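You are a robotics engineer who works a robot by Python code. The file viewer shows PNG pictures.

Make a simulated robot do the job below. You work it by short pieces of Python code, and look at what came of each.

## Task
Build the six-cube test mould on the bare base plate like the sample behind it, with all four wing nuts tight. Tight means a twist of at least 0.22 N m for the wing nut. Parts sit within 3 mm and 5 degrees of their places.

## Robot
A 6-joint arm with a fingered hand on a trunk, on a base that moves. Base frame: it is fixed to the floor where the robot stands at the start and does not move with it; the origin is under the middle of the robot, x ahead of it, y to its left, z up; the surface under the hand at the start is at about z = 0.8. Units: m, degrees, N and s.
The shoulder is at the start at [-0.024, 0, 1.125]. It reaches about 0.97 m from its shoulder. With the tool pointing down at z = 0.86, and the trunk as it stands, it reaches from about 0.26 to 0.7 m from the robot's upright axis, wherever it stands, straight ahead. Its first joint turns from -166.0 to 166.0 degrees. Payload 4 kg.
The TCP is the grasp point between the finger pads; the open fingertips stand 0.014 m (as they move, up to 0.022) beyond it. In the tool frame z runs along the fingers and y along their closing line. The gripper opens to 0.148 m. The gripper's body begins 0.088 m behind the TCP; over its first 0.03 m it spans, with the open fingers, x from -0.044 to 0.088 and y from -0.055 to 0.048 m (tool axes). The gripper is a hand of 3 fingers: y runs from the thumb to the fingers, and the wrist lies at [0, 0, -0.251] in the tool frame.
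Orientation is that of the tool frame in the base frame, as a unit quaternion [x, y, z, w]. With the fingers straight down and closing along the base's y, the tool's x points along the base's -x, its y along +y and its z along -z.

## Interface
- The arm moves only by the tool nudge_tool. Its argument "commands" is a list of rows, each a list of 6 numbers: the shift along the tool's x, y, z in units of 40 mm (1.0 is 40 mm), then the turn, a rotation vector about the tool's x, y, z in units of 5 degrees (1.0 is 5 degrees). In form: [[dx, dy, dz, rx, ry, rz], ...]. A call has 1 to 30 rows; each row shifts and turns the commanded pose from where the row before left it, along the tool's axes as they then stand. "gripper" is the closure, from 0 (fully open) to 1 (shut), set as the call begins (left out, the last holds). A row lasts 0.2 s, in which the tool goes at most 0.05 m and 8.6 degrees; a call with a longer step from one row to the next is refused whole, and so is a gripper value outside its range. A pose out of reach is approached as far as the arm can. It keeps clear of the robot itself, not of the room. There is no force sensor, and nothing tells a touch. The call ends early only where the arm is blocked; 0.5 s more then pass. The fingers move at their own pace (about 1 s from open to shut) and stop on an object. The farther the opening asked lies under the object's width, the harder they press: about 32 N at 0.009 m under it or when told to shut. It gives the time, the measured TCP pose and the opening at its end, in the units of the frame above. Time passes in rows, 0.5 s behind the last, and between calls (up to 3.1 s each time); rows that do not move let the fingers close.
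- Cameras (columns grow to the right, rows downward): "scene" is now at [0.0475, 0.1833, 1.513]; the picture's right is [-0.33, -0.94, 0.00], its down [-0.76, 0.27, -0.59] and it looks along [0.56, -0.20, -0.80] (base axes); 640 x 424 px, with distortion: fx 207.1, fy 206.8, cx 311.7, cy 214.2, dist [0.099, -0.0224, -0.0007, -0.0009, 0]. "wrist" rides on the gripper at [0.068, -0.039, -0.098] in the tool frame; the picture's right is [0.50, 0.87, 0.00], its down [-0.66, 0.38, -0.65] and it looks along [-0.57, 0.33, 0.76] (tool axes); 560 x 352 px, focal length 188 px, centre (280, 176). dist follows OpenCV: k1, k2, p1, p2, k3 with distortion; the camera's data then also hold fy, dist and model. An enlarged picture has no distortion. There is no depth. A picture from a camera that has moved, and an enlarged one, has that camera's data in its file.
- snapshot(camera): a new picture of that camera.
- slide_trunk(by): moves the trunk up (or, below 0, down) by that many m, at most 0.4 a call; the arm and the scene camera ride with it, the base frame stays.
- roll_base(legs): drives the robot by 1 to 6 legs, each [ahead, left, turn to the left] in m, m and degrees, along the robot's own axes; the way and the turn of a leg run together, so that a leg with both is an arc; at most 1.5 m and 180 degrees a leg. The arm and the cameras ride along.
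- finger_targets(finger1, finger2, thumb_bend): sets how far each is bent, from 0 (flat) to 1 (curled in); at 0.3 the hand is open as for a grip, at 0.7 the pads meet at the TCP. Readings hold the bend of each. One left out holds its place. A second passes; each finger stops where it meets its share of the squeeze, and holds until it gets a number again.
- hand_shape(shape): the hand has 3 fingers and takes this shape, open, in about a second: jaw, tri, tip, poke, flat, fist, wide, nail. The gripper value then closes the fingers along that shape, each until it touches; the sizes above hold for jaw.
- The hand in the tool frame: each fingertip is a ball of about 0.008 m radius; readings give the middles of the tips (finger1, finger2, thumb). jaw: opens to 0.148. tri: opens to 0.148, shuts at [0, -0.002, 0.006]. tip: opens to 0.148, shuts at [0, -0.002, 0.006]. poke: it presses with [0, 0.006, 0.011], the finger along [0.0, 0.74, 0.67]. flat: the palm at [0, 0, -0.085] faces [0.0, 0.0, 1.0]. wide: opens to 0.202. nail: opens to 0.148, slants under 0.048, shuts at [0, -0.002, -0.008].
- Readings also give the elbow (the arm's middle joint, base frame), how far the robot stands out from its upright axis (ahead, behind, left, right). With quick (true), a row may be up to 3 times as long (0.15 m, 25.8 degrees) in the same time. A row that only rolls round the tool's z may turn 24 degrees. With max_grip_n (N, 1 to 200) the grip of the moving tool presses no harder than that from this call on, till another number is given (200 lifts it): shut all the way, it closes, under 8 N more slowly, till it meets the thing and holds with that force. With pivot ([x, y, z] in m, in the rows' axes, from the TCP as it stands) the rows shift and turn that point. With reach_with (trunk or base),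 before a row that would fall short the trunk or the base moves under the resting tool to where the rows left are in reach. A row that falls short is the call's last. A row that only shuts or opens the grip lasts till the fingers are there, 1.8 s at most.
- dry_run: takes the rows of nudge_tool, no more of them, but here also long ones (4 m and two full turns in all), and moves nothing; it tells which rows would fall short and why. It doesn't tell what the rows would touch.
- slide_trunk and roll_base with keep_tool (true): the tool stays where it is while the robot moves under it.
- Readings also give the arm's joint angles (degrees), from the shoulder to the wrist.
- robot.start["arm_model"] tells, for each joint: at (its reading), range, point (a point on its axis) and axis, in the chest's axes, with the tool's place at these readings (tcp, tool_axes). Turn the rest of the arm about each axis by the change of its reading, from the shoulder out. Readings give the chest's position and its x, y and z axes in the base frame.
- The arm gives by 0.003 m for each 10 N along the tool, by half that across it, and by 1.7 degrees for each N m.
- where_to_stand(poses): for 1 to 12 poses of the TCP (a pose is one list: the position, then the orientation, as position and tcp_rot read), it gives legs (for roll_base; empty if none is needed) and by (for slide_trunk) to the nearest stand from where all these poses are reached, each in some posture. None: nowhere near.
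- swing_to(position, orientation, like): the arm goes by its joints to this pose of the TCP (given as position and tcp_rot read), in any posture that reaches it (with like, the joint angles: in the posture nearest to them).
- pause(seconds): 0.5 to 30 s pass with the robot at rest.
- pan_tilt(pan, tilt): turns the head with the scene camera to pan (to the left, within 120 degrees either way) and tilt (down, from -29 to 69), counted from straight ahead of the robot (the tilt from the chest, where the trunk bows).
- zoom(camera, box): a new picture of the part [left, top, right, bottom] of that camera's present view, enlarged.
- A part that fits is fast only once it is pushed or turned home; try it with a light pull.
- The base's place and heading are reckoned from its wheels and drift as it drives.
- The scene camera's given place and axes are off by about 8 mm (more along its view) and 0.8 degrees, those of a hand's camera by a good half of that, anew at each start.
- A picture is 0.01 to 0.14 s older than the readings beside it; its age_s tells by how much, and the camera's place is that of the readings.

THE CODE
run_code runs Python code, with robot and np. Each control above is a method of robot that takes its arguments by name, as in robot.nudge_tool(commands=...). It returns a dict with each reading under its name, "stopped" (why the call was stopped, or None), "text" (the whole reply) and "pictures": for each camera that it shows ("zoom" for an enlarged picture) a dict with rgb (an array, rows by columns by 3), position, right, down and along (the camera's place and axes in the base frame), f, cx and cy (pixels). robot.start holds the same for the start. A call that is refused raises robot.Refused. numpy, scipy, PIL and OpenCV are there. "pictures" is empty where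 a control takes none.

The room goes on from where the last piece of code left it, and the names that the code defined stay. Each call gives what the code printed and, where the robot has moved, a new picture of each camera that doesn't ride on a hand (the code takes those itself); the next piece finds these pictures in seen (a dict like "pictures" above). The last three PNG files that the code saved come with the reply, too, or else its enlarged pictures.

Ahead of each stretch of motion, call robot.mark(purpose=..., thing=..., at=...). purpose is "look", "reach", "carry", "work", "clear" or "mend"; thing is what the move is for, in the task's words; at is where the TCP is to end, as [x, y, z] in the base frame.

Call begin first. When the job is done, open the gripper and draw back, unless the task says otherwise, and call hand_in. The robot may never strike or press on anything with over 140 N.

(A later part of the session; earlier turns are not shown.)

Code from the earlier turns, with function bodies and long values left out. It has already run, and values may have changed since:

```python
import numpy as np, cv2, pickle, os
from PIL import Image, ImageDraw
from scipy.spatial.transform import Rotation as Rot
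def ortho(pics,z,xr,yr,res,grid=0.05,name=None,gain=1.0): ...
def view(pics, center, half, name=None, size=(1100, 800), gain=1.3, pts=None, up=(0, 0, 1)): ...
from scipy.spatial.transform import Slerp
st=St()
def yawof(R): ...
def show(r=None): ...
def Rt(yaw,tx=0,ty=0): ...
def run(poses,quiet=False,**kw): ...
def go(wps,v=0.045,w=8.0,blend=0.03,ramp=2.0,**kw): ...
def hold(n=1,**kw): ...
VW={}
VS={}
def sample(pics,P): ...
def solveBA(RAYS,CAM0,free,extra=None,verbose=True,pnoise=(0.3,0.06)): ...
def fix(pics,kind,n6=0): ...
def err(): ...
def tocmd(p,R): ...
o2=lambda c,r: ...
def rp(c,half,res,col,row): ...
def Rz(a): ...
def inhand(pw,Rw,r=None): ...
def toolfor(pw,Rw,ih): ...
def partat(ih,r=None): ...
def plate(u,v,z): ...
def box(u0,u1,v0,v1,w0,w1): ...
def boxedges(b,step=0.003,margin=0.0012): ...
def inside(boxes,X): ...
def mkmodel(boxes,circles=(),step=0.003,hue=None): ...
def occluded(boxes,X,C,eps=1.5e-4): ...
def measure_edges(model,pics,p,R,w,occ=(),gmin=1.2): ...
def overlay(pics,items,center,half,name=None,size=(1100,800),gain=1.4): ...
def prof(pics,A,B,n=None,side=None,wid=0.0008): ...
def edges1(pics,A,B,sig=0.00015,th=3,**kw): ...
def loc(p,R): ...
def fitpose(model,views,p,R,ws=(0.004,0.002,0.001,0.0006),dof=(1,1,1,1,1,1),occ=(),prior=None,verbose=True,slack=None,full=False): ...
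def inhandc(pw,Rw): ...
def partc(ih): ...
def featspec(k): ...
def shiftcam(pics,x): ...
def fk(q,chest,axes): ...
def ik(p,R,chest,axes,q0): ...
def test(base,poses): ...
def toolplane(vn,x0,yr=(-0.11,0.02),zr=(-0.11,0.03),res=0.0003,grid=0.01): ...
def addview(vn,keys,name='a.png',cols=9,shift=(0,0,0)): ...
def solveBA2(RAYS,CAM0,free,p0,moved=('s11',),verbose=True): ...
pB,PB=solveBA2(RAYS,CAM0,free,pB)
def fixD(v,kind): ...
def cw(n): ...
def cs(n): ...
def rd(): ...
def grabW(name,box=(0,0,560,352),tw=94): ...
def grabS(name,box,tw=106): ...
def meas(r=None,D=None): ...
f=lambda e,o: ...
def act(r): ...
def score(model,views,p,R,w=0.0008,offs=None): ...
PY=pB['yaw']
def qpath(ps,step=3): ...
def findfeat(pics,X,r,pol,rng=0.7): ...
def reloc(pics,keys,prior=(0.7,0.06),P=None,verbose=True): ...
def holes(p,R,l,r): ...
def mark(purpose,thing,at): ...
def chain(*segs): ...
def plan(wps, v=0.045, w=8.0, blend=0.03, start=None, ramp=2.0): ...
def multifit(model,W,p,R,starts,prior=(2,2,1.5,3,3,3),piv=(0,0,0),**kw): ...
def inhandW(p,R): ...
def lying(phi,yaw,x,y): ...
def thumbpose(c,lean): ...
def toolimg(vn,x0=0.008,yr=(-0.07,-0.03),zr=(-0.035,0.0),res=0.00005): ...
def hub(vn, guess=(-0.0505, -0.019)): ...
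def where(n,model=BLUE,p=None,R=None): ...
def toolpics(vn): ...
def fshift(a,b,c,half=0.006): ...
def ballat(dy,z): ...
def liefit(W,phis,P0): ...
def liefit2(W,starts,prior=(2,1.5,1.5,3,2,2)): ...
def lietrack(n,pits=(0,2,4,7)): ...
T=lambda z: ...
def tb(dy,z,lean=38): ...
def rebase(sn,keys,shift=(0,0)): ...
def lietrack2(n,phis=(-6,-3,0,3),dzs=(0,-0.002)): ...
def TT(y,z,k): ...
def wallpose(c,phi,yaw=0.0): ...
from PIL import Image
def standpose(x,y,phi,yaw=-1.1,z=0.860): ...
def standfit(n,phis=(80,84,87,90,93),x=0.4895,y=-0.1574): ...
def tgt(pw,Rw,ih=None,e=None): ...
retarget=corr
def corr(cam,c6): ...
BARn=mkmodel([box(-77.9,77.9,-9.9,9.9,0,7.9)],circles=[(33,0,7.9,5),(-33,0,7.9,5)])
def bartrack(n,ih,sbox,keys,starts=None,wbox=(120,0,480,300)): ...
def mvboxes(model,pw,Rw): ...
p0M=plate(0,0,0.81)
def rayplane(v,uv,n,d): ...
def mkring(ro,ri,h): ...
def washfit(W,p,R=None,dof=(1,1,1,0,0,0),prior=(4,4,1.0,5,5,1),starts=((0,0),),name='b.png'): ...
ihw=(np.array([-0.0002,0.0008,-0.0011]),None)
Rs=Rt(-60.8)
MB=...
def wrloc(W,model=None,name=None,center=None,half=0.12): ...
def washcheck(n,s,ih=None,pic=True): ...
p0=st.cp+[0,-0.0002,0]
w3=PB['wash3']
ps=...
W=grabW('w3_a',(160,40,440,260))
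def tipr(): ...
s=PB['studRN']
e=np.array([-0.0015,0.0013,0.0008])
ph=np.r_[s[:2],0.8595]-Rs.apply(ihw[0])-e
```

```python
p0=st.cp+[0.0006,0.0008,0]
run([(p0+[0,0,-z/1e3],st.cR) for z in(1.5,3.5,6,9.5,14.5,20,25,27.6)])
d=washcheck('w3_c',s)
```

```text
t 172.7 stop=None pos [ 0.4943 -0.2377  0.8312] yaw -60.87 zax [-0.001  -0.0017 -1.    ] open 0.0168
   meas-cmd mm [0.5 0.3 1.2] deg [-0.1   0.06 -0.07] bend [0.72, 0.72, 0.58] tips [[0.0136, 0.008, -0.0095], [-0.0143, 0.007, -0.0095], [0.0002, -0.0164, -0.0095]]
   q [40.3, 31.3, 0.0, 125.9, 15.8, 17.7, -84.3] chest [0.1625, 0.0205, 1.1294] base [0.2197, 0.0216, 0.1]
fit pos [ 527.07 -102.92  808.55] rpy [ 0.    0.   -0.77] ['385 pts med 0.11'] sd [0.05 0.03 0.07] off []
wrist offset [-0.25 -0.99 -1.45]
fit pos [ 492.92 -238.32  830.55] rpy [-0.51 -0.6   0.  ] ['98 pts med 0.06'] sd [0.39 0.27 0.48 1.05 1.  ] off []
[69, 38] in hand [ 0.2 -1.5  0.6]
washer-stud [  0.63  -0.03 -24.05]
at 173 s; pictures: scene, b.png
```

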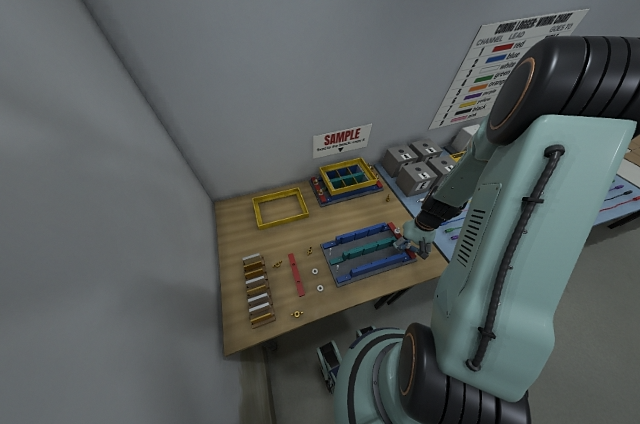

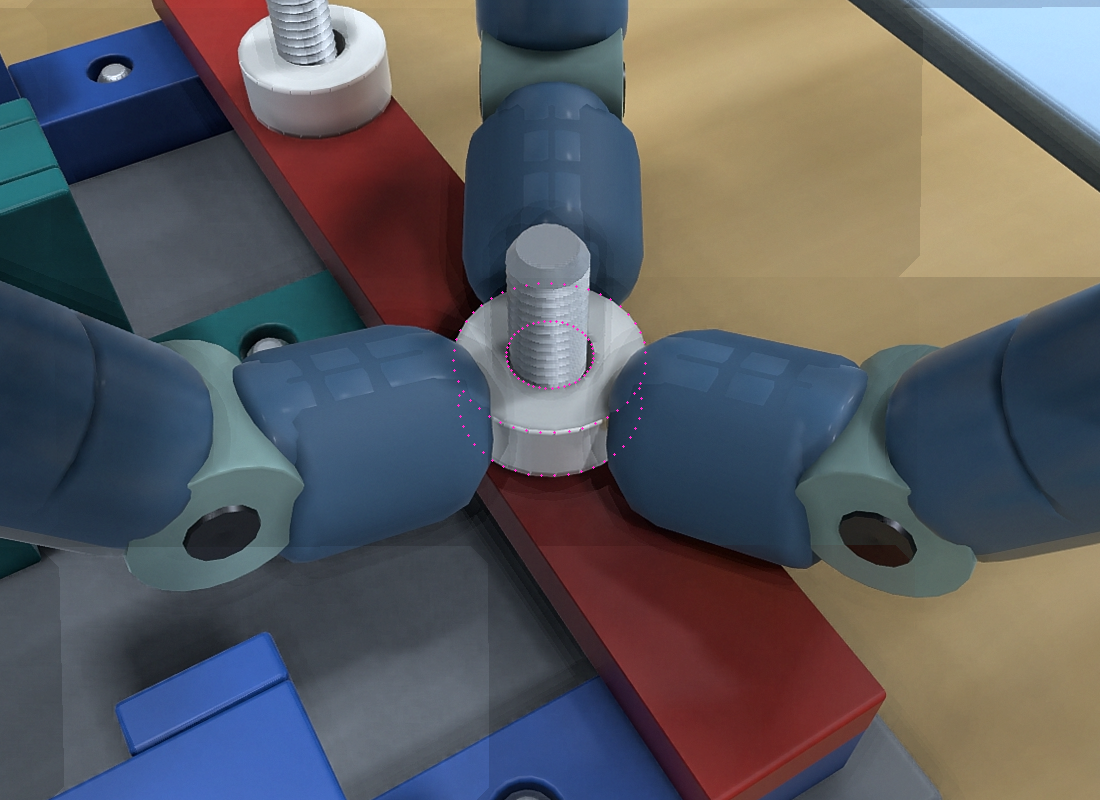

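```python
mark('clear','washer',st.cp+[0,0,0.06])
hold(1,gripper=0.775,quiet=True)
go([(np.r_[st.cp[:2],0.895],st.cR)],v=0.025)
e0,eR0=err(); b0=np.array(st.r['robot x, y, heading'])
mark('reach','red clamp bar',[0.536,0.165,0.80])
act(robot.roll_base(legs=[[-0.08,0,0]]))
print(np.array(st.r['robot x, y, heading'])-b0)
S=grabS('reb3',[205,150,430,365])
ortho(S,0.81,(0.38,0.72),(-0.3,0.38),0.0007,grid=0.05,name='a.png',gain=1.3)
for k in('studLN','studLF','studRF','wash1','wash2','bar1a','bar1b'):
    for dx in(0,-0.002,0.002):
        o=findfeat(S,PB[k]+[dx,0,0],*featspec(k))
        if o: print(k,np.round((o[0]-PB[k])*1e3,2)); break
```

```text
t 175.0 stop=None pos [ 0.493  -0.2368  0.8965] yaw -60.87 zax [-0.001  -0.0017 -1.    ] open 0.0330
   meas-cmd mm [-0.8  1.2  1.5] deg [-0.1   0.06 -0.07] bend [0.66, 0.66, 0.54] tips [[0.0209, 0.0115, -0.0082], [-0.0221, 0.012, -0.0078], [0.0001, -0.0246, -0.0093]]
   q [41.1, 21.6, 0.0, 126.4, 10.8, 26.7, -79.7] chest [0.1625, 0.0204, 1.1294] base [0.2197, 0.0216, 0.1]
t 176.4 stop=None pos [ 0.414  -0.2369  0.8965] yaw -60.87 zax [-0.001  -0.0017 -1.    ] open 0.0330
   meas-cmd mm [-79.8   1.1   1.5] deg [-0.1   0.06 -0.07] bend [0.66, 0.66, 0.54] tips [[0.0209, 0.0115, -0.0082], [-0.0221, 0.012, -0.0078], [0.0001, -0.0246, -0.0093]]
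   q [41.0, 21.7, 0.0, 126.3, 10.8, 26.7, -79.7] chest [0.0839, 0.0205, 1.1289] base [0.1381, 0.0192, 0.0]
[-0.0816 -0.0024 -0.1   ]
studLN [ 1.14 -0.69  0.  ]
studLF [ 1.11 -0.77  0.  ]
studRF [ 0.77 -0.75  0.  ]
wash1 [ 1.1  -0.69  0.  ]
wash2 [ 1.14 -0.78  0.  ]
bar1a [ 0.95 -0.7   0.  ]
bar1b [ 1.19 -0.74  0.  ]
at 176 s; pictures: scene, a.png
```

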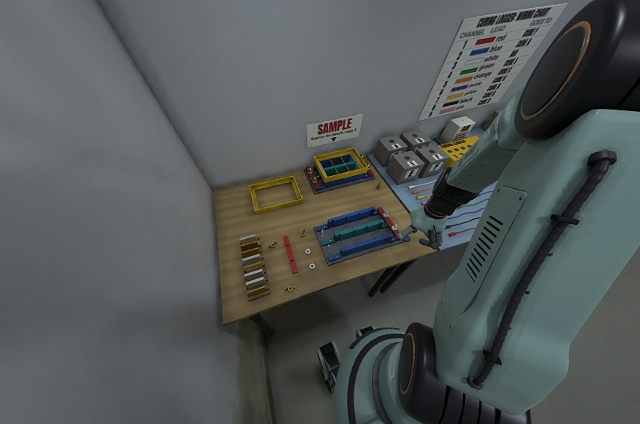

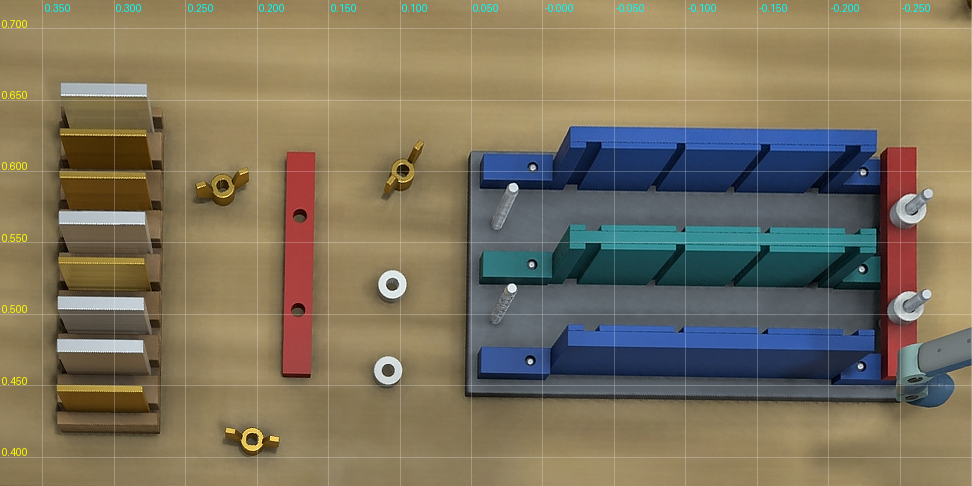

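```python
rebase('reb3',['studLN','studLF','studRF','studRN','wash1','wash2','bar1a','bar1b','dLN','dLM','dLF'],shift=(0.001,-0.0007))
VS['reb3']['D']=st.D
pm,Rm=meas(); st.cp=pm-e0; st.cR=eR0.inv()*Rm; show()
S=reloc(cs('reb3'),['studLN','studLF','studRF','studRN','wash1','wash2','bar1a','bar1b'])
S3=S
pb1,Rb1=fitpose(BARn,[S],[0.536,0.1717,0.8],Rz(-1.1),ws=(0.002,0.001,0.0006),dof=(1,1,0,0,0,1))
view(S,[0.53,0.305,0.83],0.13,'a.png',up=(0,1,0))
Sold=reloc(cs('tab2'),['studLN','studLF','wash1','wash2'])
view(Sold,[0.53,0.305,0.83],0.13,'b.png',up=(0,1,0))
```

```text
rebase [-1.03  0.82  0.04] ['studLN', 'studLF', 'studRF', 'studRN', 'wash1', 'wash2', 'bar1a', 'bar1b', 'dLN', 'dLM', 'dLF'] res [ 0.07  0.06  0.05  0.01 -0.08  0.04  0.01  0.11 -0.02  0.02  0.02 -0.02 -0.21  0.04  0.02  0.05  0.12 -0.14 -0.04 -0.11  0.   -0.08]
t 176.4 stop=None pos [ 0.4132 -0.2363  0.8965] yaw -60.83 zax [-0.001  -0.0017 -1.    ] open 0.0330
   meas-cmd mm [-0.8  1.2  1.5] deg [-0.1   0.06 -0.07] bend [0.66, 0.66, 0.54] tips [[0.0209, 0.0115, -0.0082], [-0.0221, 0.012, -0.0078], [0.0001, -0.0246, -0.0093]]
   q [41.0, 21.7, 0.0, 126.3, 10.8, 26.7, -79.7] chest [0.0839, 0.0205, 1.1289] base [0.1381, 0.0192, 0.0]
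reloc [-0.03  0.05  0.01 -0.   -0.   -0.  ] cost 1.9 {'studLN': [0.08, 0.05], 'studLF': [0.05, 0.02], 'studRF': [-0.07, 0.04], 'studRN': [0.01, 0.12], 'wash1': [-0.02, 0.02], 'wash2': [0.03, -0.02], 'bar1a': [-0.21, 0.04], 'bar1b': [0.02, 0.05]}
fit pos [536.14 171.58 800.  ] rpy [ 0.    0.   -1.09] ['236 pts med 0.08'] sd [0.11 0.05 0.06] off []
reloc [-0.02 -0.05 -0.07  0.    0.   -0.01] cost 0.1 {'studLN': [0.13, 0.07], 'studLF': [0.11, 0.06], 'wash1': [0.04, 0.06], 'wash2': [0.11, 0.06]}
at 176 s; pictures: a.png, b.png
```

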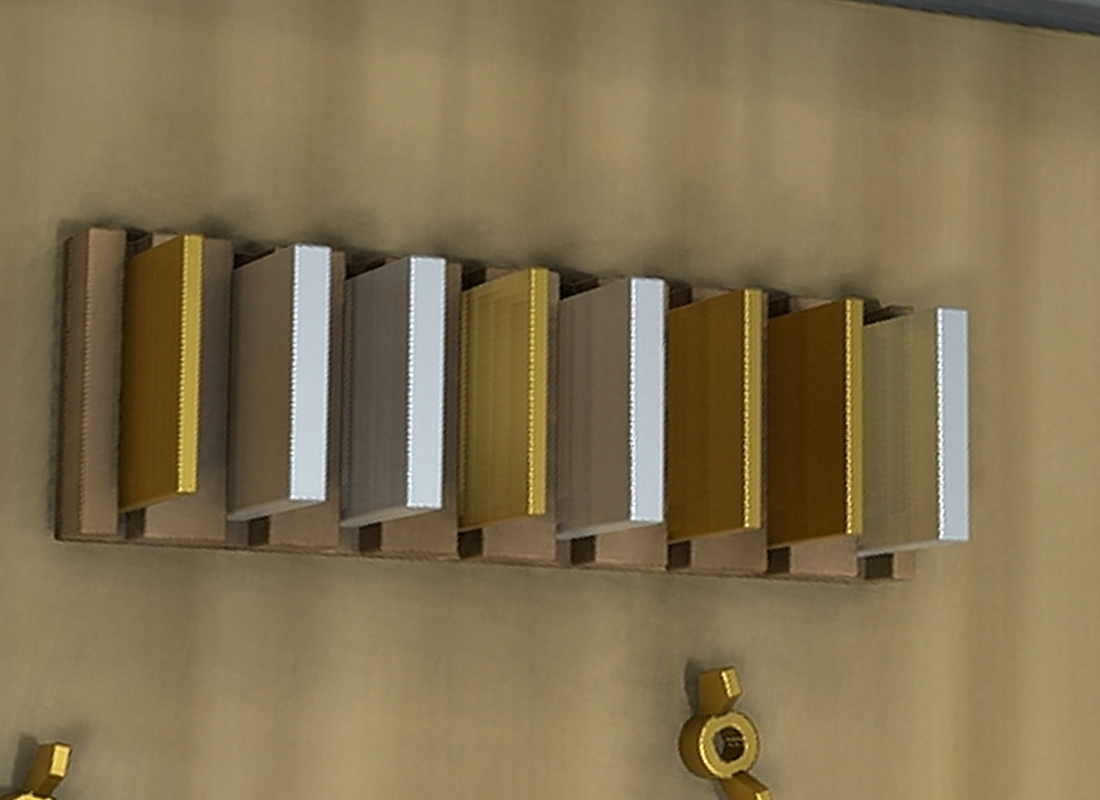

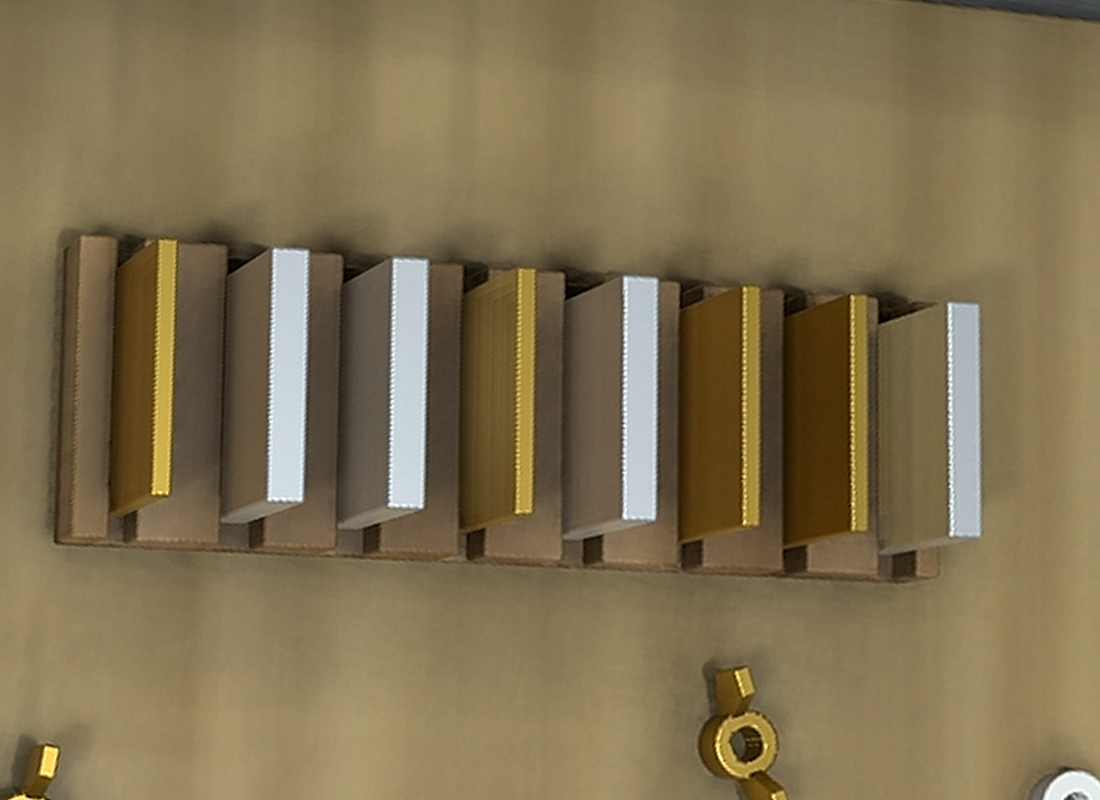

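```python
Rb=Rt(-181.09); pg=pb1+Rb.apply([0,0.007,0])+[0.001,-0.0005,0]
mark('reach','red clamp bar',[pg[0],pg[1],0.80])
ps=plan([(np.array([0.50,0.05,0.895]),Rt(-150)),(np.r_[pg[:2],0.865],Rb),(np.r_[pg[:2],0.815],Rb,0.022),(np.r_[pg[:2],0.7988],Rb,0.006)],v=0.046,w=14,blend=0.012)
print(len(ps)); print(np.round(qpath(ps,3),1))
run(ps,quick=True,gripper=0.695)
W=grabW('bar1_a',(120,0,480,300))
p,R=fitpose(BARn,[W],pb1,Rb1,ws=(0.004,0.002,0.001,0.0006),dof=(1,1,1,0,0,1))
overlay(W,[(BARn,p,R)],meas()[0]+[0,0,0.005],0.07,'b.png')
print(np.round(inhandW(p,R)[0]*1e3,1))
```

```text
16
[[ 39.7  21.4   0.  127.   11.   26.2 -75.3   0. ]
 [ 21.1  17.6   0.  132.4   6.9  23.1 -16.3   0. ]
 [ -0.3  18.5   0.  129.6  -0.1  24.4  51.5   0. ]
 [-17.2  27.5   0.  118.3  -4.9  27.  107.9   0. ]
 [-18.7  36.1   0.  115.4  -6.6  21.5 115.8   0. ]
 [-18.7  38.1   0.  115.   -7.1  20.  116.3   0. ]
 [-18.7  38.1   0.  115.   -7.1  20.  116.3   0. ]]
t 180.1 stop=None pos [0.5348 0.1653 0.7995] yaw 178.82 zax [-0.002 -0.004 -1.   ] open 0.0477
   meas-cmd mm [-2.2  1.2  0.7] deg [-0.23  0.12 -0.09] bend [0.62, 0.62, 0.5] tips [[0.0273, 0.0149, -0.0093], [-0.0262, 0.016, -0.009], [0.0005, -0.0314, -0.0096]]
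   q [-18.9, 38.1, 0.0, 114.8, -7.5, 20.3, 116.9] chest [0.0841, 0.0204, 1.129] base [0.1378, 0.0192, 0.0]
fit pos [534.51 171.77 799.67] rpy [ 0.    0.   -1.16] ['227 pts med 0.03'] sd [0.09 0.05 0.13 0.03] off []
[-0.4 -6.5 -0.2]
at 180 s; pictures: scene, b.png
```

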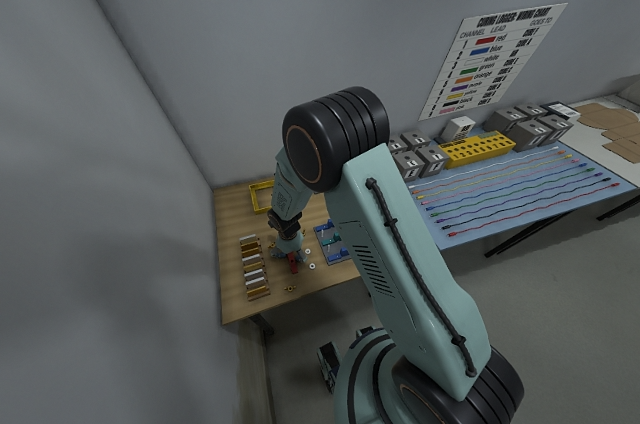

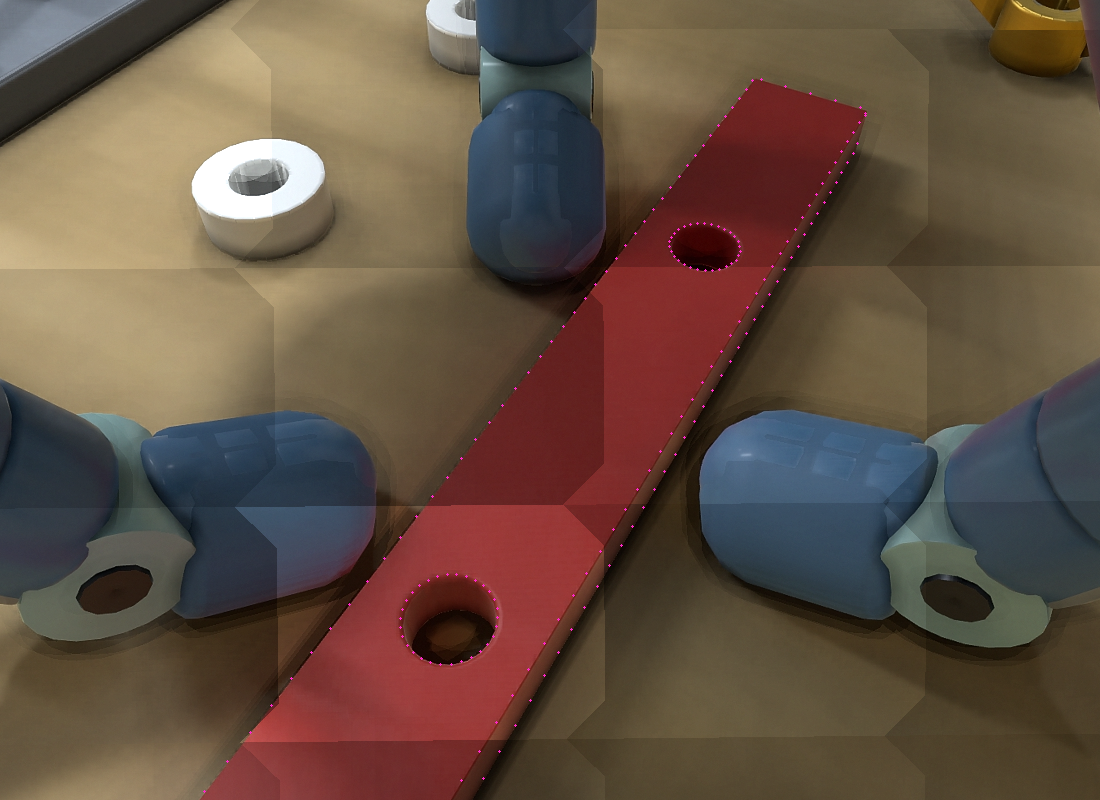

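```python
run([(st.cp+[0,0,-0.0005],st.cR)]*5,gripper=1,max_grip_n=10)
pL=(PB['studLN']+PB['studLF'])/2; pL[2]=0
mark('carry','red clamp bar',pL+[0,0,0.835])
run([(st.cp+[0,0,z],st.cR) for z in(0.004,0.011,0.019)])
W=grabW('bar1_b',(120,0,480,300))
pm,Rm=meas()
p,R=multifit(BARn,W,pm+Rm.apply([0,-0.007,0.001]),Rb1,[((0,y,z),(a,0,0)) for y in(-1.5,1.5) for z in(-18,-2,0,2) for a in(0,)])
overlay(W,[(BARn,p,R)],meas()[0]+[0,0,0.005],0.07,'b.png')
print(np.round(inhandW(p,R)[0]*1e3,1))
```

```text
t 181.4 stop=None pos [0.5349 0.1657 0.7999] yaw 178.94 zax [-0.002 -0.002 -1.   ] open 0.0248
   meas-cmd mm [-2.1  1.6  1.6] deg [-0.11  0.12  0.03] bend [0.72, 0.72, 0.55] tips [[0.0132, 0.01, -0.0112], [-0.0126, 0.0096, -0.0108], [0.0005, -0.0217, -0.0088]]
   q [-18.9, 38.0, 0.0, 114.8, -7.4, 20.3, 116.8] chest [0.0839, 0.0204, 1.129] base [0.1377, 0.0192, 0.0]
t 182.4 stop=None pos [0.5357 0.1647 0.8175] yaw 178.82 zax [-0.002 -0.004 -1.   ] open 0.0230
   meas-cmd mm [-1.3  0.6  0.2] deg [-0.23  0.12 -0.09] bend [0.72, 0.72, 0.55] tips [[0.0119, 0.0106, -0.01], [-0.0122, 0.0096, -0.0115], [0.0005, -0.0217, -0.0088]]
   q [-18.9, 35.5, 0.0, 115.5, -6.8, 22.2, 116.3] chest [0.0842, 0.0205, 1.129] base [0.1378, 0.0192, 0.0]
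scores [188, 186, 185, 184, 182, 90, 78, 30]
fit pos [535.9  171.08 816.39] rpy [ 1.36 -0.23 -1.33] ['216 pts med 0.04'] sd [0.09 0.07 0.15 0.46 0.14 0.05] off []
[ 0.1 -6.4  1.1]
at 182 s; pictures: scene, b.png
```

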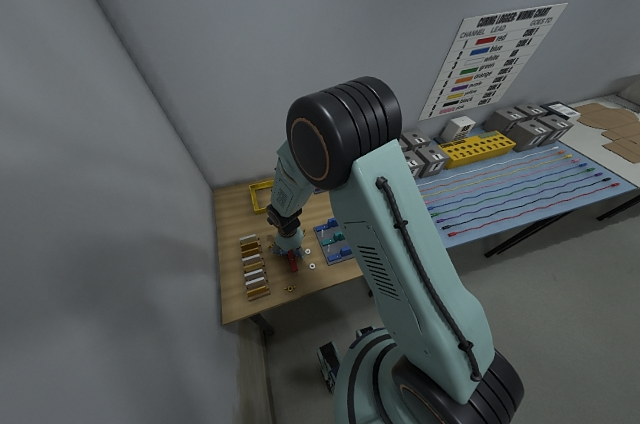

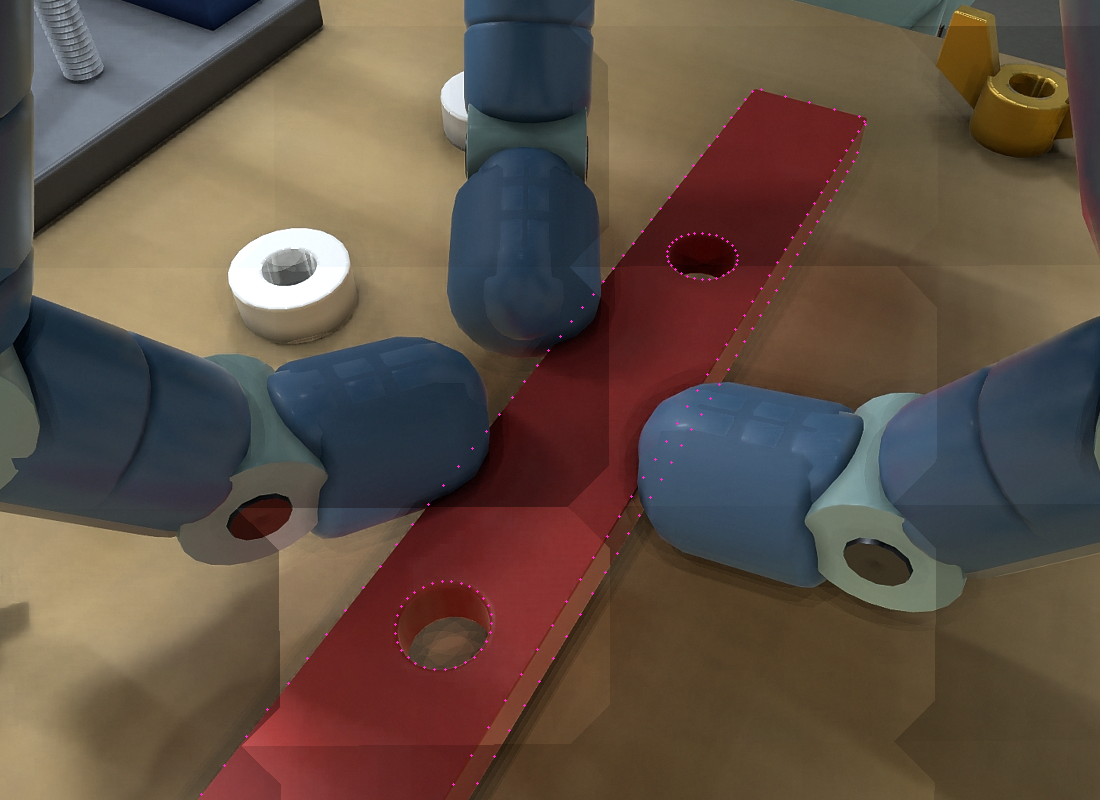

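```python
ih=inhandW(p,R); e=np.array([-0.0015,0.0012,0.0005])
pa_,Ra_=toolfor(pL+[0,0,0.876],Rz(PY),ih); pb_,Rb_=toolfor(pL+[0,0,0.8615],Rz(PY),ih)
go([(np.array([st.cp[0],0.135,0.868]),st.cR,0.025),(pa_-e,Ra_),(pb_-e,Rb_,0.008)],v=0.035,blend=0.01)
W=grabW('bar1_c',(60,0,520,330)); off=wrloc(W,name='a.png')
pp,RR=partat(ih)
p,R=multifit(BARn,W,pp,RR,[((0,0,z),(a,0,t)) for z in(0,) for a in(-2,2) for t in(-1.5,0,1.5)])
overlay(W,[(BARn,p,R)],p,0.09,'b.png')
print('bar-studs',np.round((p-off-pL)*1e3,2))
```

```text
t 184.6 stop=None pos [0.5297 0.0266 0.8626] yaw 179.41 zax [-0.0121 -0.026  -0.9996] open 0.0192
   meas-cmd mm [-0.7  0.4  0.3] deg [0.1  0.33 0.01] bend [0.74, 0.74, 0.56] tips [[0.0085, 0.0087, -0.0116], [-0.0089, 0.0095, -0.0123], [0.0001, -0.0219, -0.0056]]
   q [-1.8, 26.6, 0.0, 121.8, -3.9, 24.7, 96.0] chest [0.0844, 0.0204, 1.129] base [0.1378, 0.0192, 0.0]
fit pos [ 527.73 -101.24  809.53] rpy [ 0.    0.   -0.77] ['702 pts med 0.11'] sd [0.03 0.05 0.05] off []
wrist offset [ 0.4   0.69 -0.47]
scores [123, 119, 119, 82, 76, 48]
fit pos [531.65  33.98 860.26] rpy [-4.67 -0.05 -0.65] ['161 pts med 0.07'] sd [0.23 0.18 0.32 0.8  0.25 0.09] off []
bar-studs [  2.09  -0.6  860.72]
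at 185 s; pictures: scene, a.png, b.png
```

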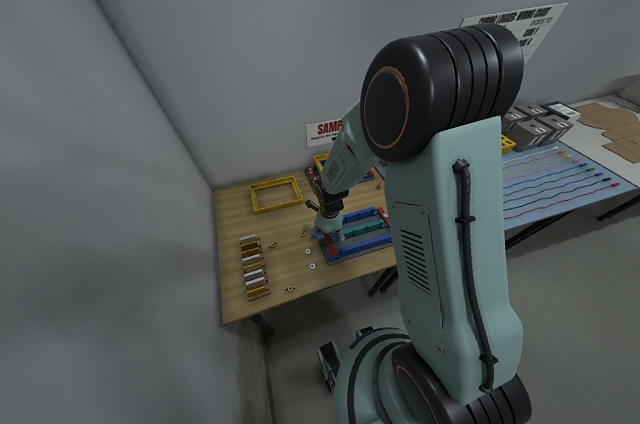

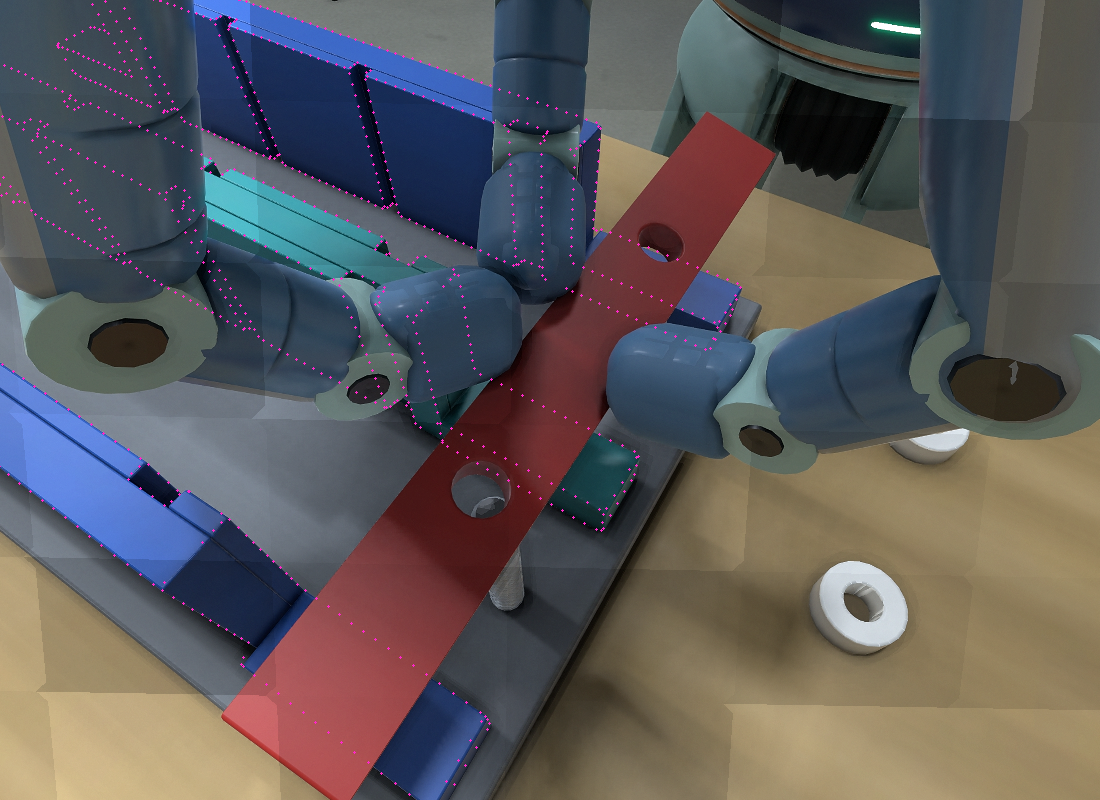

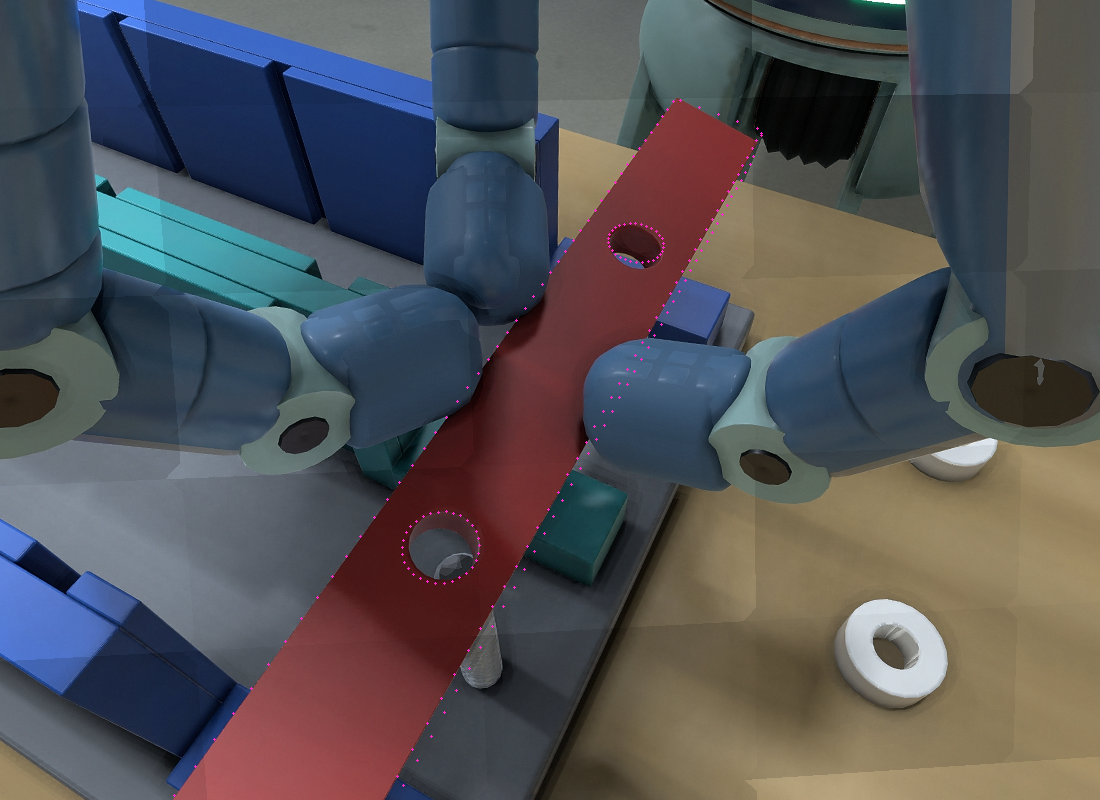

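```python
p,R=multifit(BARn,W,pp,RR,[((0,0,z),(a,0,0)) for z in(0,-2) for a in(-8,-12,-16,-20,-25)],prior=(2,2,1.5,6,3,3),piv=(0,0,0.008))
S=reloc(grabS('bar1_c',[290,190,410,290]),['studRN','studRF','wash1','wash2'])
p3,R3,o3=fitpose(BARn,[W,S],p,R,slack=[1.5,0],ws=(0.002,0.001,0.0006,0.0004),full=True)
overlay(W,[(BARn,p3+o3[0],R3)],p,0.09,'b.png'); overlay(S,[(BARn,p3,R3)],p,0.1,'a.png')
print('bar-studs wrist',np.round((p-off-pL)*1e3,2),'joint',np.round((p3-pL)*1e3,2))
```

```text
scores [178, 177, 175, 173, 160, 156, 156, 134, 128, 61]
fit pos [529.84  32.01 857.73] rpy [-13.52   0.37  -0.82] ['212 pts med 0.05'] sd [0.11 0.07 0.17 0.47 0.16 0.06] off []
reloc [-0.06  0.03  0.1   0.   -0.   -0.  ] cost 0.2 {'wash1': [0.02, -0.03], 'wash2': [-0.09, -0.01]}
fit pos [529.68  31.06 857.87] rpy [-13.48   0.38  -0.83] ['212 pts med 0.05', '173 pts med 0.12'] sd [0.55 0.32 1.22 0.42 0.16 0.06] off [[0.16, 0.95, -0.15]]
bar-studs wrist [  0.29  -2.57 858.19] joint [  0.53  -2.83 857.87]
at 185 s; pictures: b.png, a.png
```

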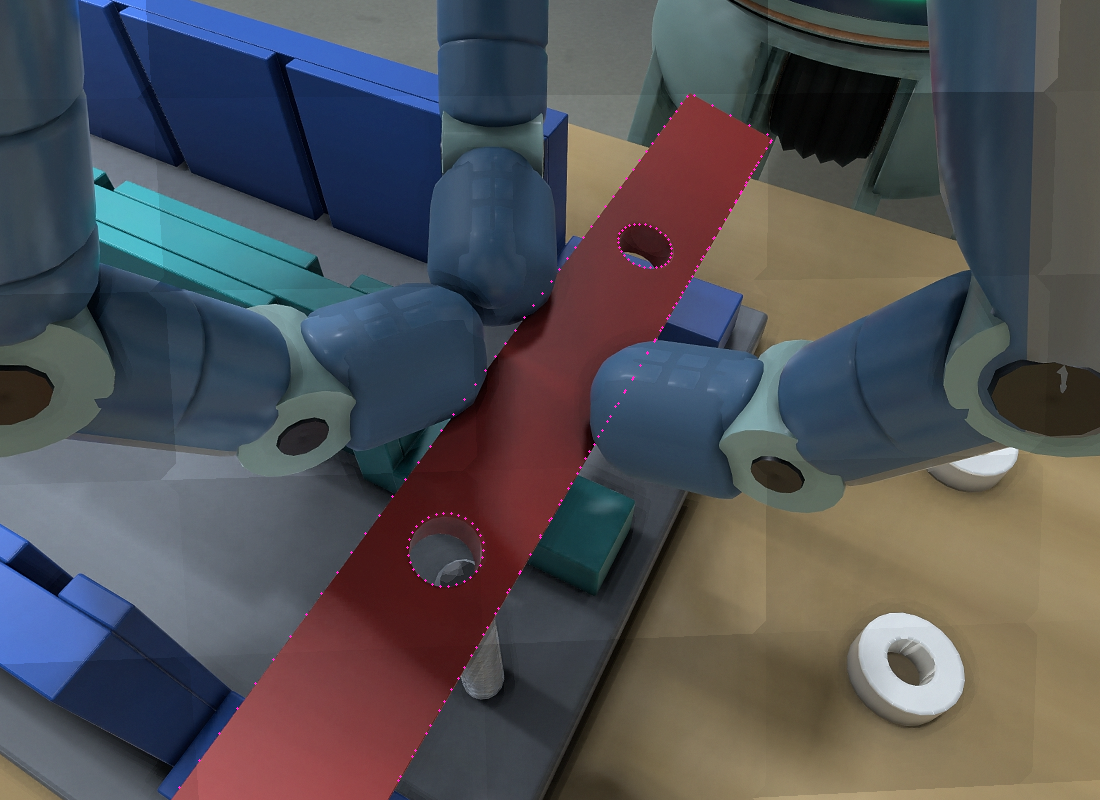

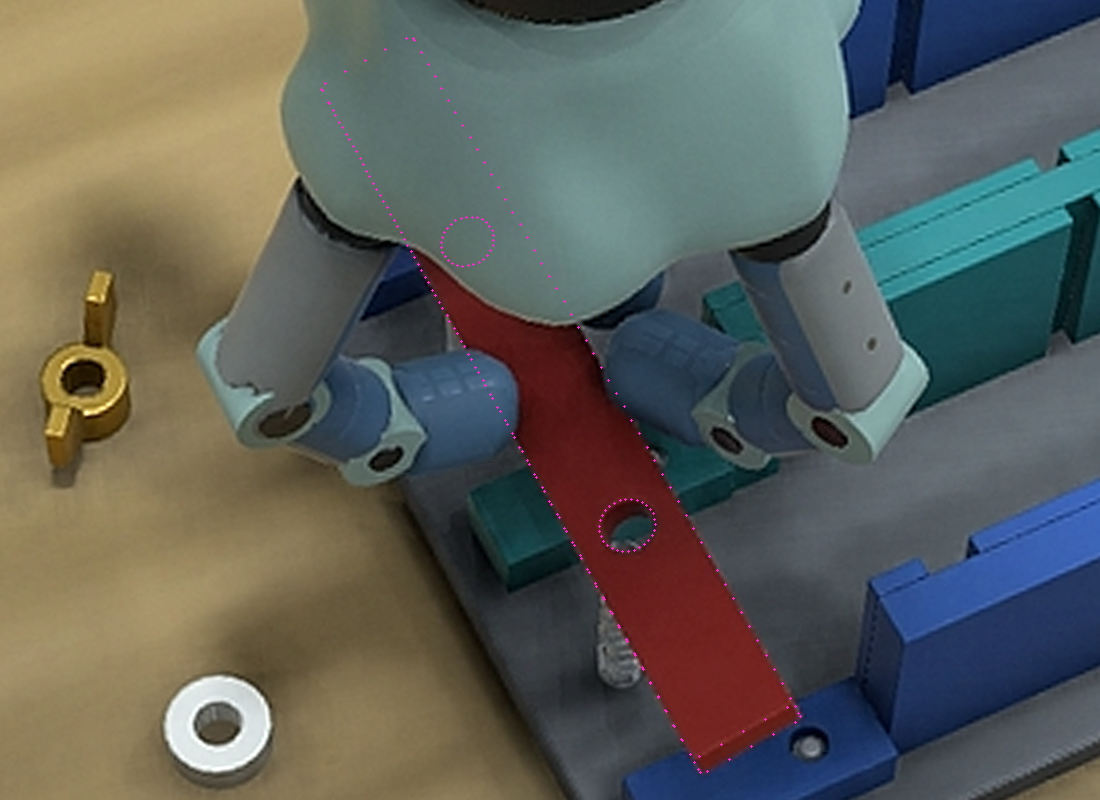

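```python
pbar=pL+[0.0004,-0.0027,0.858]
pt,Rtt=retarget(pbar,R3,pL+[0,0.0002,0.8585],Rz(PY)*Rot.from_euler('x',-2.0,degrees=True))
sl=Slerp([0,1],Rot.concatenate([st.cR,Rtt]))
ps=[(st.cp+(pt-st.cp)*f+[0,0,0.0005],sl(f)) for f in(0.4,0.8)]+[(pt,Rtt)]+[(pt+[0,0,-z/1e3],Rtt) for z in(2,4.5,7.5,11,13.5)]
ih=inhandW(p,R)
run(ps)
W=grabW('bar1_d',(60,0,520,330)); off=wrloc(W)
pp,RR=partat(ih)
p,R=multifit(BARn,W,pp,RR,[((0,0,z),(a,0,0)) for z in(0,-4,4,-22) for a in(-6,0,6)],prior=(2,2,1.5,6,3,3))
overlay(W,[(BARn,p,R)],p,0.09,'b.png')
print('bar-studs',np.round((p-off-pL)*1e3,2))
```

```text
t 186.5 stop=None pos [0.5302 0.0288 0.8478] yaw 179.48 zax [-0.0035  0.1714 -0.9852] open 0.0187
   meas-cmd mm [ 0.2  0.5 -0.5] deg [-0.02  0.36  0.11] bend [0.74, 0.74, 0.56] tips [[0.0085, 0.0087, -0.0116], [-0.0089, 0.0095, -0.0123], [0.0001, -0.0219, -0.0056]]
   q [4.6, 29.1, 0.0, 121.8, 25.6, 24.7, 62.3] chest [0.0843, 0.0205, 1.129] base [0.1378, 0.0192, 0.0]
fit pos [ 527.38 -101.76  810.09] rpy [ 0.    0.   -0.77] ['644 pts med 0.10'] sd [0.03 0.05 0.05] off []
wrist offset [0.05 0.17 0.09]
scores [185, 184, 164, 163, 138, 128, 128, 121, 101, 96, 63, 59]
fit pos [529.45  34.78 844.79] rpy [-2.18 -0.12 -0.81] ['207 pts med 0.06'] sd [0.11 0.05 0.19 0.48 0.18 0.04] off []
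bar-studs [  0.24   0.73 844.69]
at 186 s; pictures: scene, b.png
```

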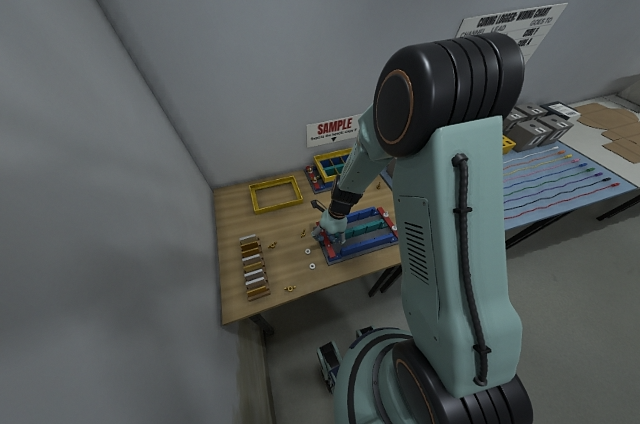

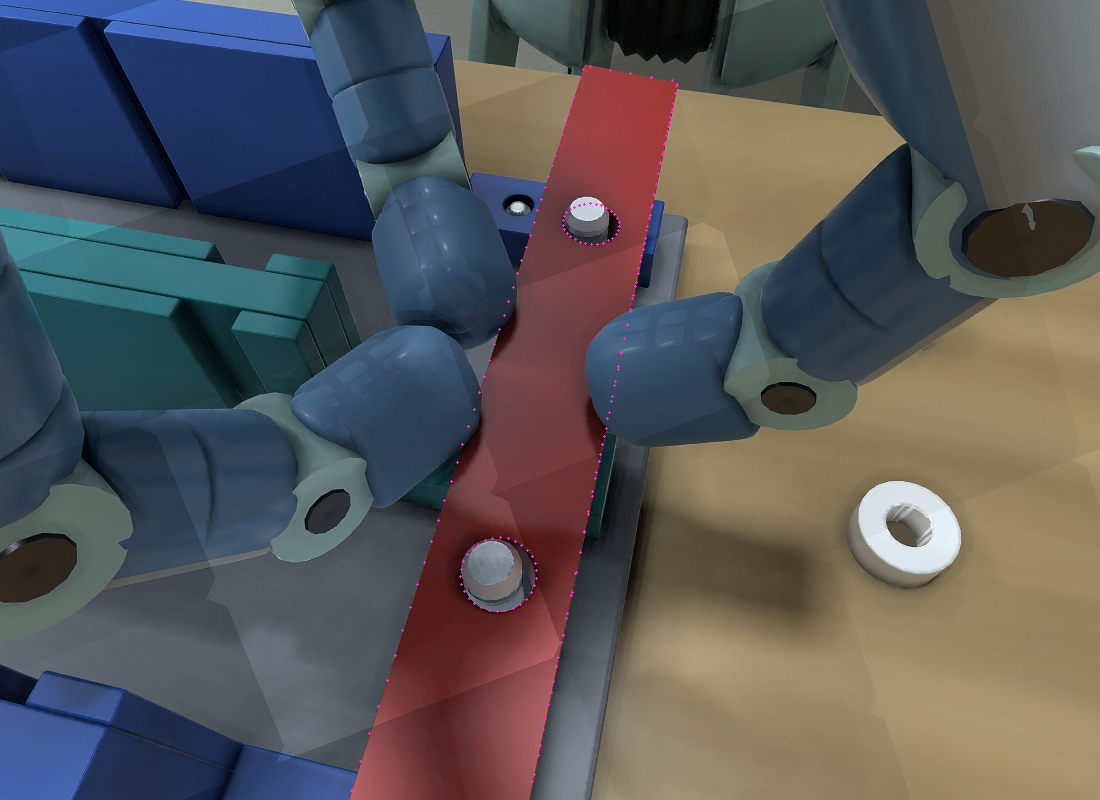

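```python
# joint places in the jaw shape, from two stored hand-camera views
for vn in('B_s4','B_s5'):
    TP=toolpics(vn); ys=np.arange(-0.095,0.01,0.0002); zs=np.arange(-0.095,0.025,0.0002); Zz,Y=np.meshgrid(zs,ys,indexing='ij')
    im=sample(TP,np.stack([np.full_like(Y,0.008),Y,Zz],-1)); I=Image.fromarray(np.clip(im*1.5,0,255).astype(np.uint8)); dd=ImageDraw.Draw(I,'RGBA')
    for y in np.arange(-0.09,0.011,0.01): c=(y+0.095)/0.0002; dd.line([(c,0),(c,I.height)],fill=(255,255,255,60)); dd.text((c+1,1),'%d'%round(y*1e3),fill=(255,255,0))
    for z in np.arange(-0.09,0.021,0.01): c=(z+0.095)/0.0002; dd.line([(0,c),(I.width,c)],fill=(255,255,255,60)); dd.text((1,c+1),'%d'%round(z*1e3),fill=(0,255,255))
    globals()['im_'+vn]=np.array(I); print(VW[vn]['r']['fingertips'])
def sideim(vn):
    TP=toolpics(vn); ys=np.arange(-0.095,0.01,0.0002); zs=np.arange(-0.095,0.025,0.0002); Zz,Y=np.meshgrid(zs,ys,indexing='ij')
    im=sample(TP,np.stack([np.full_like(Y,0.008),Y,Zz],-1)); I=Image.fromarray(np.clip(im*1.5,0,255).astype(np.uint8)); dd=ImageDraw.Draw(I,'RGBA')
    for y in np.arange(-0.09,0.011,0.01): c=(y+0.095)/0.0002; dd.line([(c,0),(c,I.height)],fill=(255,255,255,60)); dd.text((c+1,1),'%d'%round(y*1e3),fill=(255,255,0))
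    for z in np.arange(-0.09,0.021,0.01): c=(z+0.095)/0.0002; dd.line([(0,c),(I.width,c)],fill=(255,255,255,60)); dd.text((1,c+1),'%d'%round(z*1e3),fill=(0,255,255))
    print(vn,VW[vn]['r']['fingertips']); return np.array(I)
Image.fromarray(np.hstack([im_B_s4,im_B_s5])).save('a.png')
Image.fromarray(np.hstack([sideim('w4_g'),sideim('bar1_a')])).save('b.png')
```

```text
[[0.0379, 0.0229, 0.0061], [-0.0385, 0.022, 0.006], [-0.0002, -0.0442, 0.006]]
[[0.0072, 0.007, 0.0018], [-0.0034, 0.0057, 0.0048], [0.0002, -0.0168, 0.0052]]
w4_g [[0.0153, 0.007, -0.01], [-0.0129, 0.007, -0.0083], [0.0, -0.0165, -0.0088]]
bar1_a [[0.0273, 0.0149, -0.0093], [-0.0262, 0.016, -0.009], [0.0005, -0.0314, -0.0096]]
at 186 s; pictures: a.png, b.png
```

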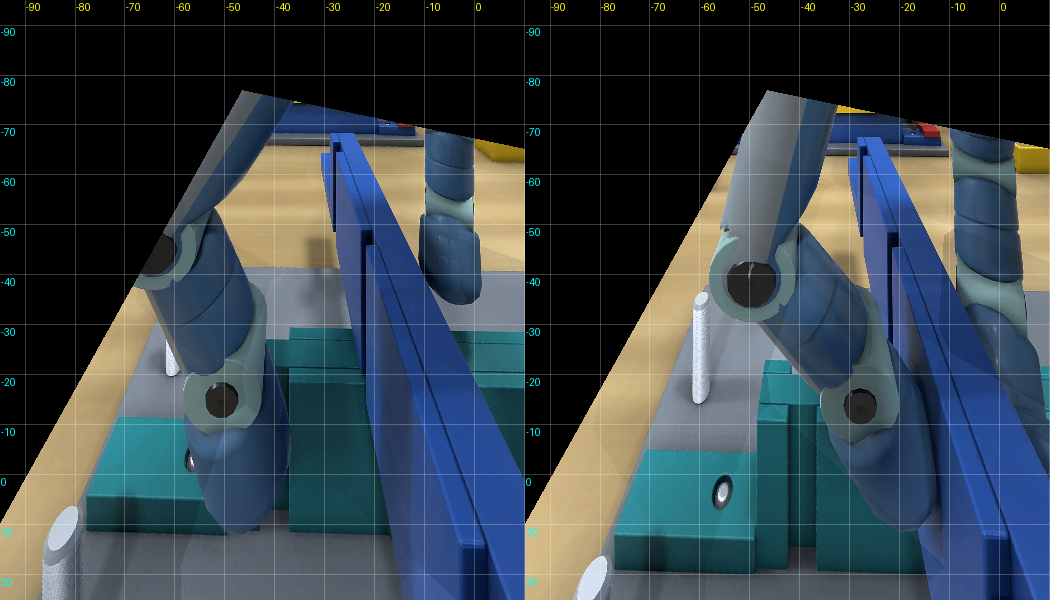

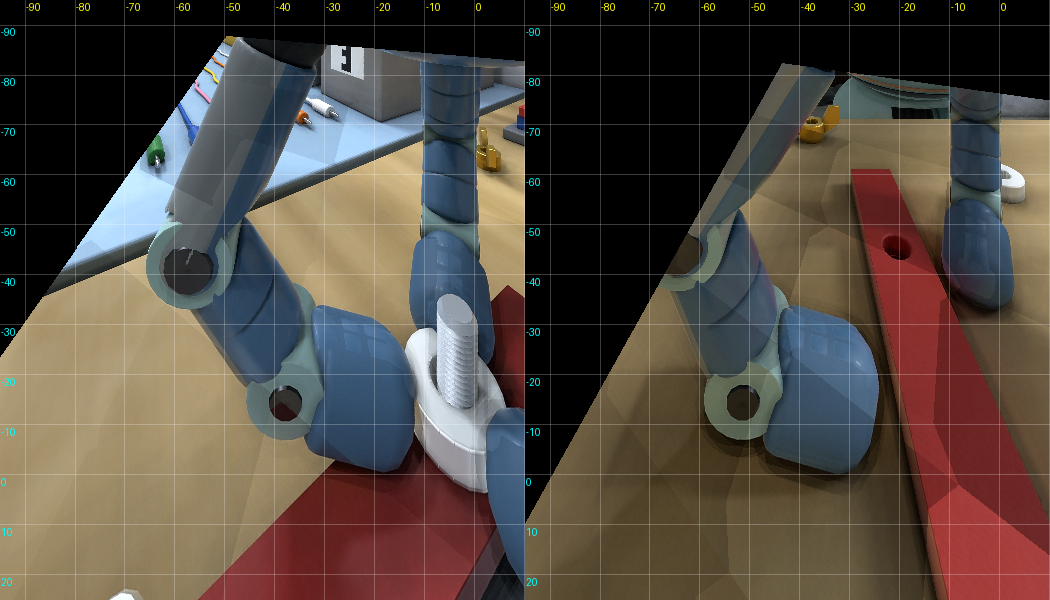

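```python
def fingerchain(r,shape):
    if shape=='nail' and r<36:
        return np.array([[r,-8.5],[np.interp(r,[8,16.5,31.4,36],[29.5,38,51.5,55]),-14.3],[np.interp(r,[8,16.5,31.4,36],[52.5,57.5,65,67]),np.interp(r,[8,16.5,31.4],[-39.5,-41,-44])],[38,-92]])
    return np.array([[r,6],[np.interp(r,[8,16.8,44,82,110],[20,28,50.5,80,100]),np.interp(r,[8,44,82,110],[-13,-15,-16,-30])],[np.interp(r,[8,16.8,44,82,110],[45,49.5,65,78,85]),np.interp(r,[8,16.8,44,82,110],[-38,-39,-44,-50,-60])],[38,-92]])
def handsph(rs,shape):
    rs=np.broadcast_to(rs,3); P=[];Rr=[];lab=[]
    for k,(az,r) in enumerate(zip((30,150,270),rs)):
        c=fingerchain(r,shape); e=np.array([np.cos(np.radians(az)),np.sin(np.radians(az))])
        for j,(ra,rb) in enumerate(((7,9.5),(9.5,10.5),(10.5,11))):
            for t in np.linspace(0,1,9):
                q=c[j]+(c[j+1]-c[j])*t; P.append([*(e*q[0]),q[1]]); Rr.append(9.5 if (j==0 and t>0.3) else ra+(rb-ra)*t); lab.append((k,j))
    return np.array(P)/1e3,np.array(Rr)/1e3,lab
def clearance(p,R,H,boxes,pb=None,Rb=None):
    pb=p0M if pb is None else pb; Rb=Rz(PY) if Rb is None else Rb
    X=Rb.inv().apply(p+R.apply(H[0])-pb); best=(1,None)
    for i,(lo,hi) in enumerate(boxes):
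        d=np.linalg.norm(np.maximum(0,np.maximum(lo-X,X-hi)),axis=1)-H[1]; j=d.argmin()
        if d[j]<best[0]: best=(d[j],H[2][j],i)
    return round(best[0]*1e3,1),best[1:]
pm,Rm=meas(); pm=pm-off
for dz in(0,3,6,9):
    print(dz,[clearance(pm-[0,0,dz/1e3],Rm,handsph(r,'nail'),MB) for r in((13,13,22),22,24.5,26.5)])
```

```text
0 [(np.float64(10.3), ((0, 1), 18)), (np.float64(5.8), ((0, 1), 18)), (np.float64(4.3), ((0, 1), 18)), (np.float64(3.2), ((0, 1), 18))]
3 [(np.float64(8.4), ((0, 1), 18)), (np.float64(4.0), ((0, 1), 18)), (np.float64(2.8), ((0, 1), 18)), (np.float64(1.6), ((0, 1), 18))]
6 [(np.float64(6.3), ((0, 1), 18)), (np.float64(2.5), ((0, 1), 18)), (np.float64(1.2), ((0, 1), 18)), (np.float64(0.1), ((0, 1), 18))]
9 [(np.float64(4.5), ((0, 1), 18)), (np.float64(0.8), ((0, 1), 18)), (np.float64(-0.3), ((0, 1), 18)), (np.float64(-1.2), ((0, 1), 18))]
at 186 s; pictures: none, as the robot has not moved
```

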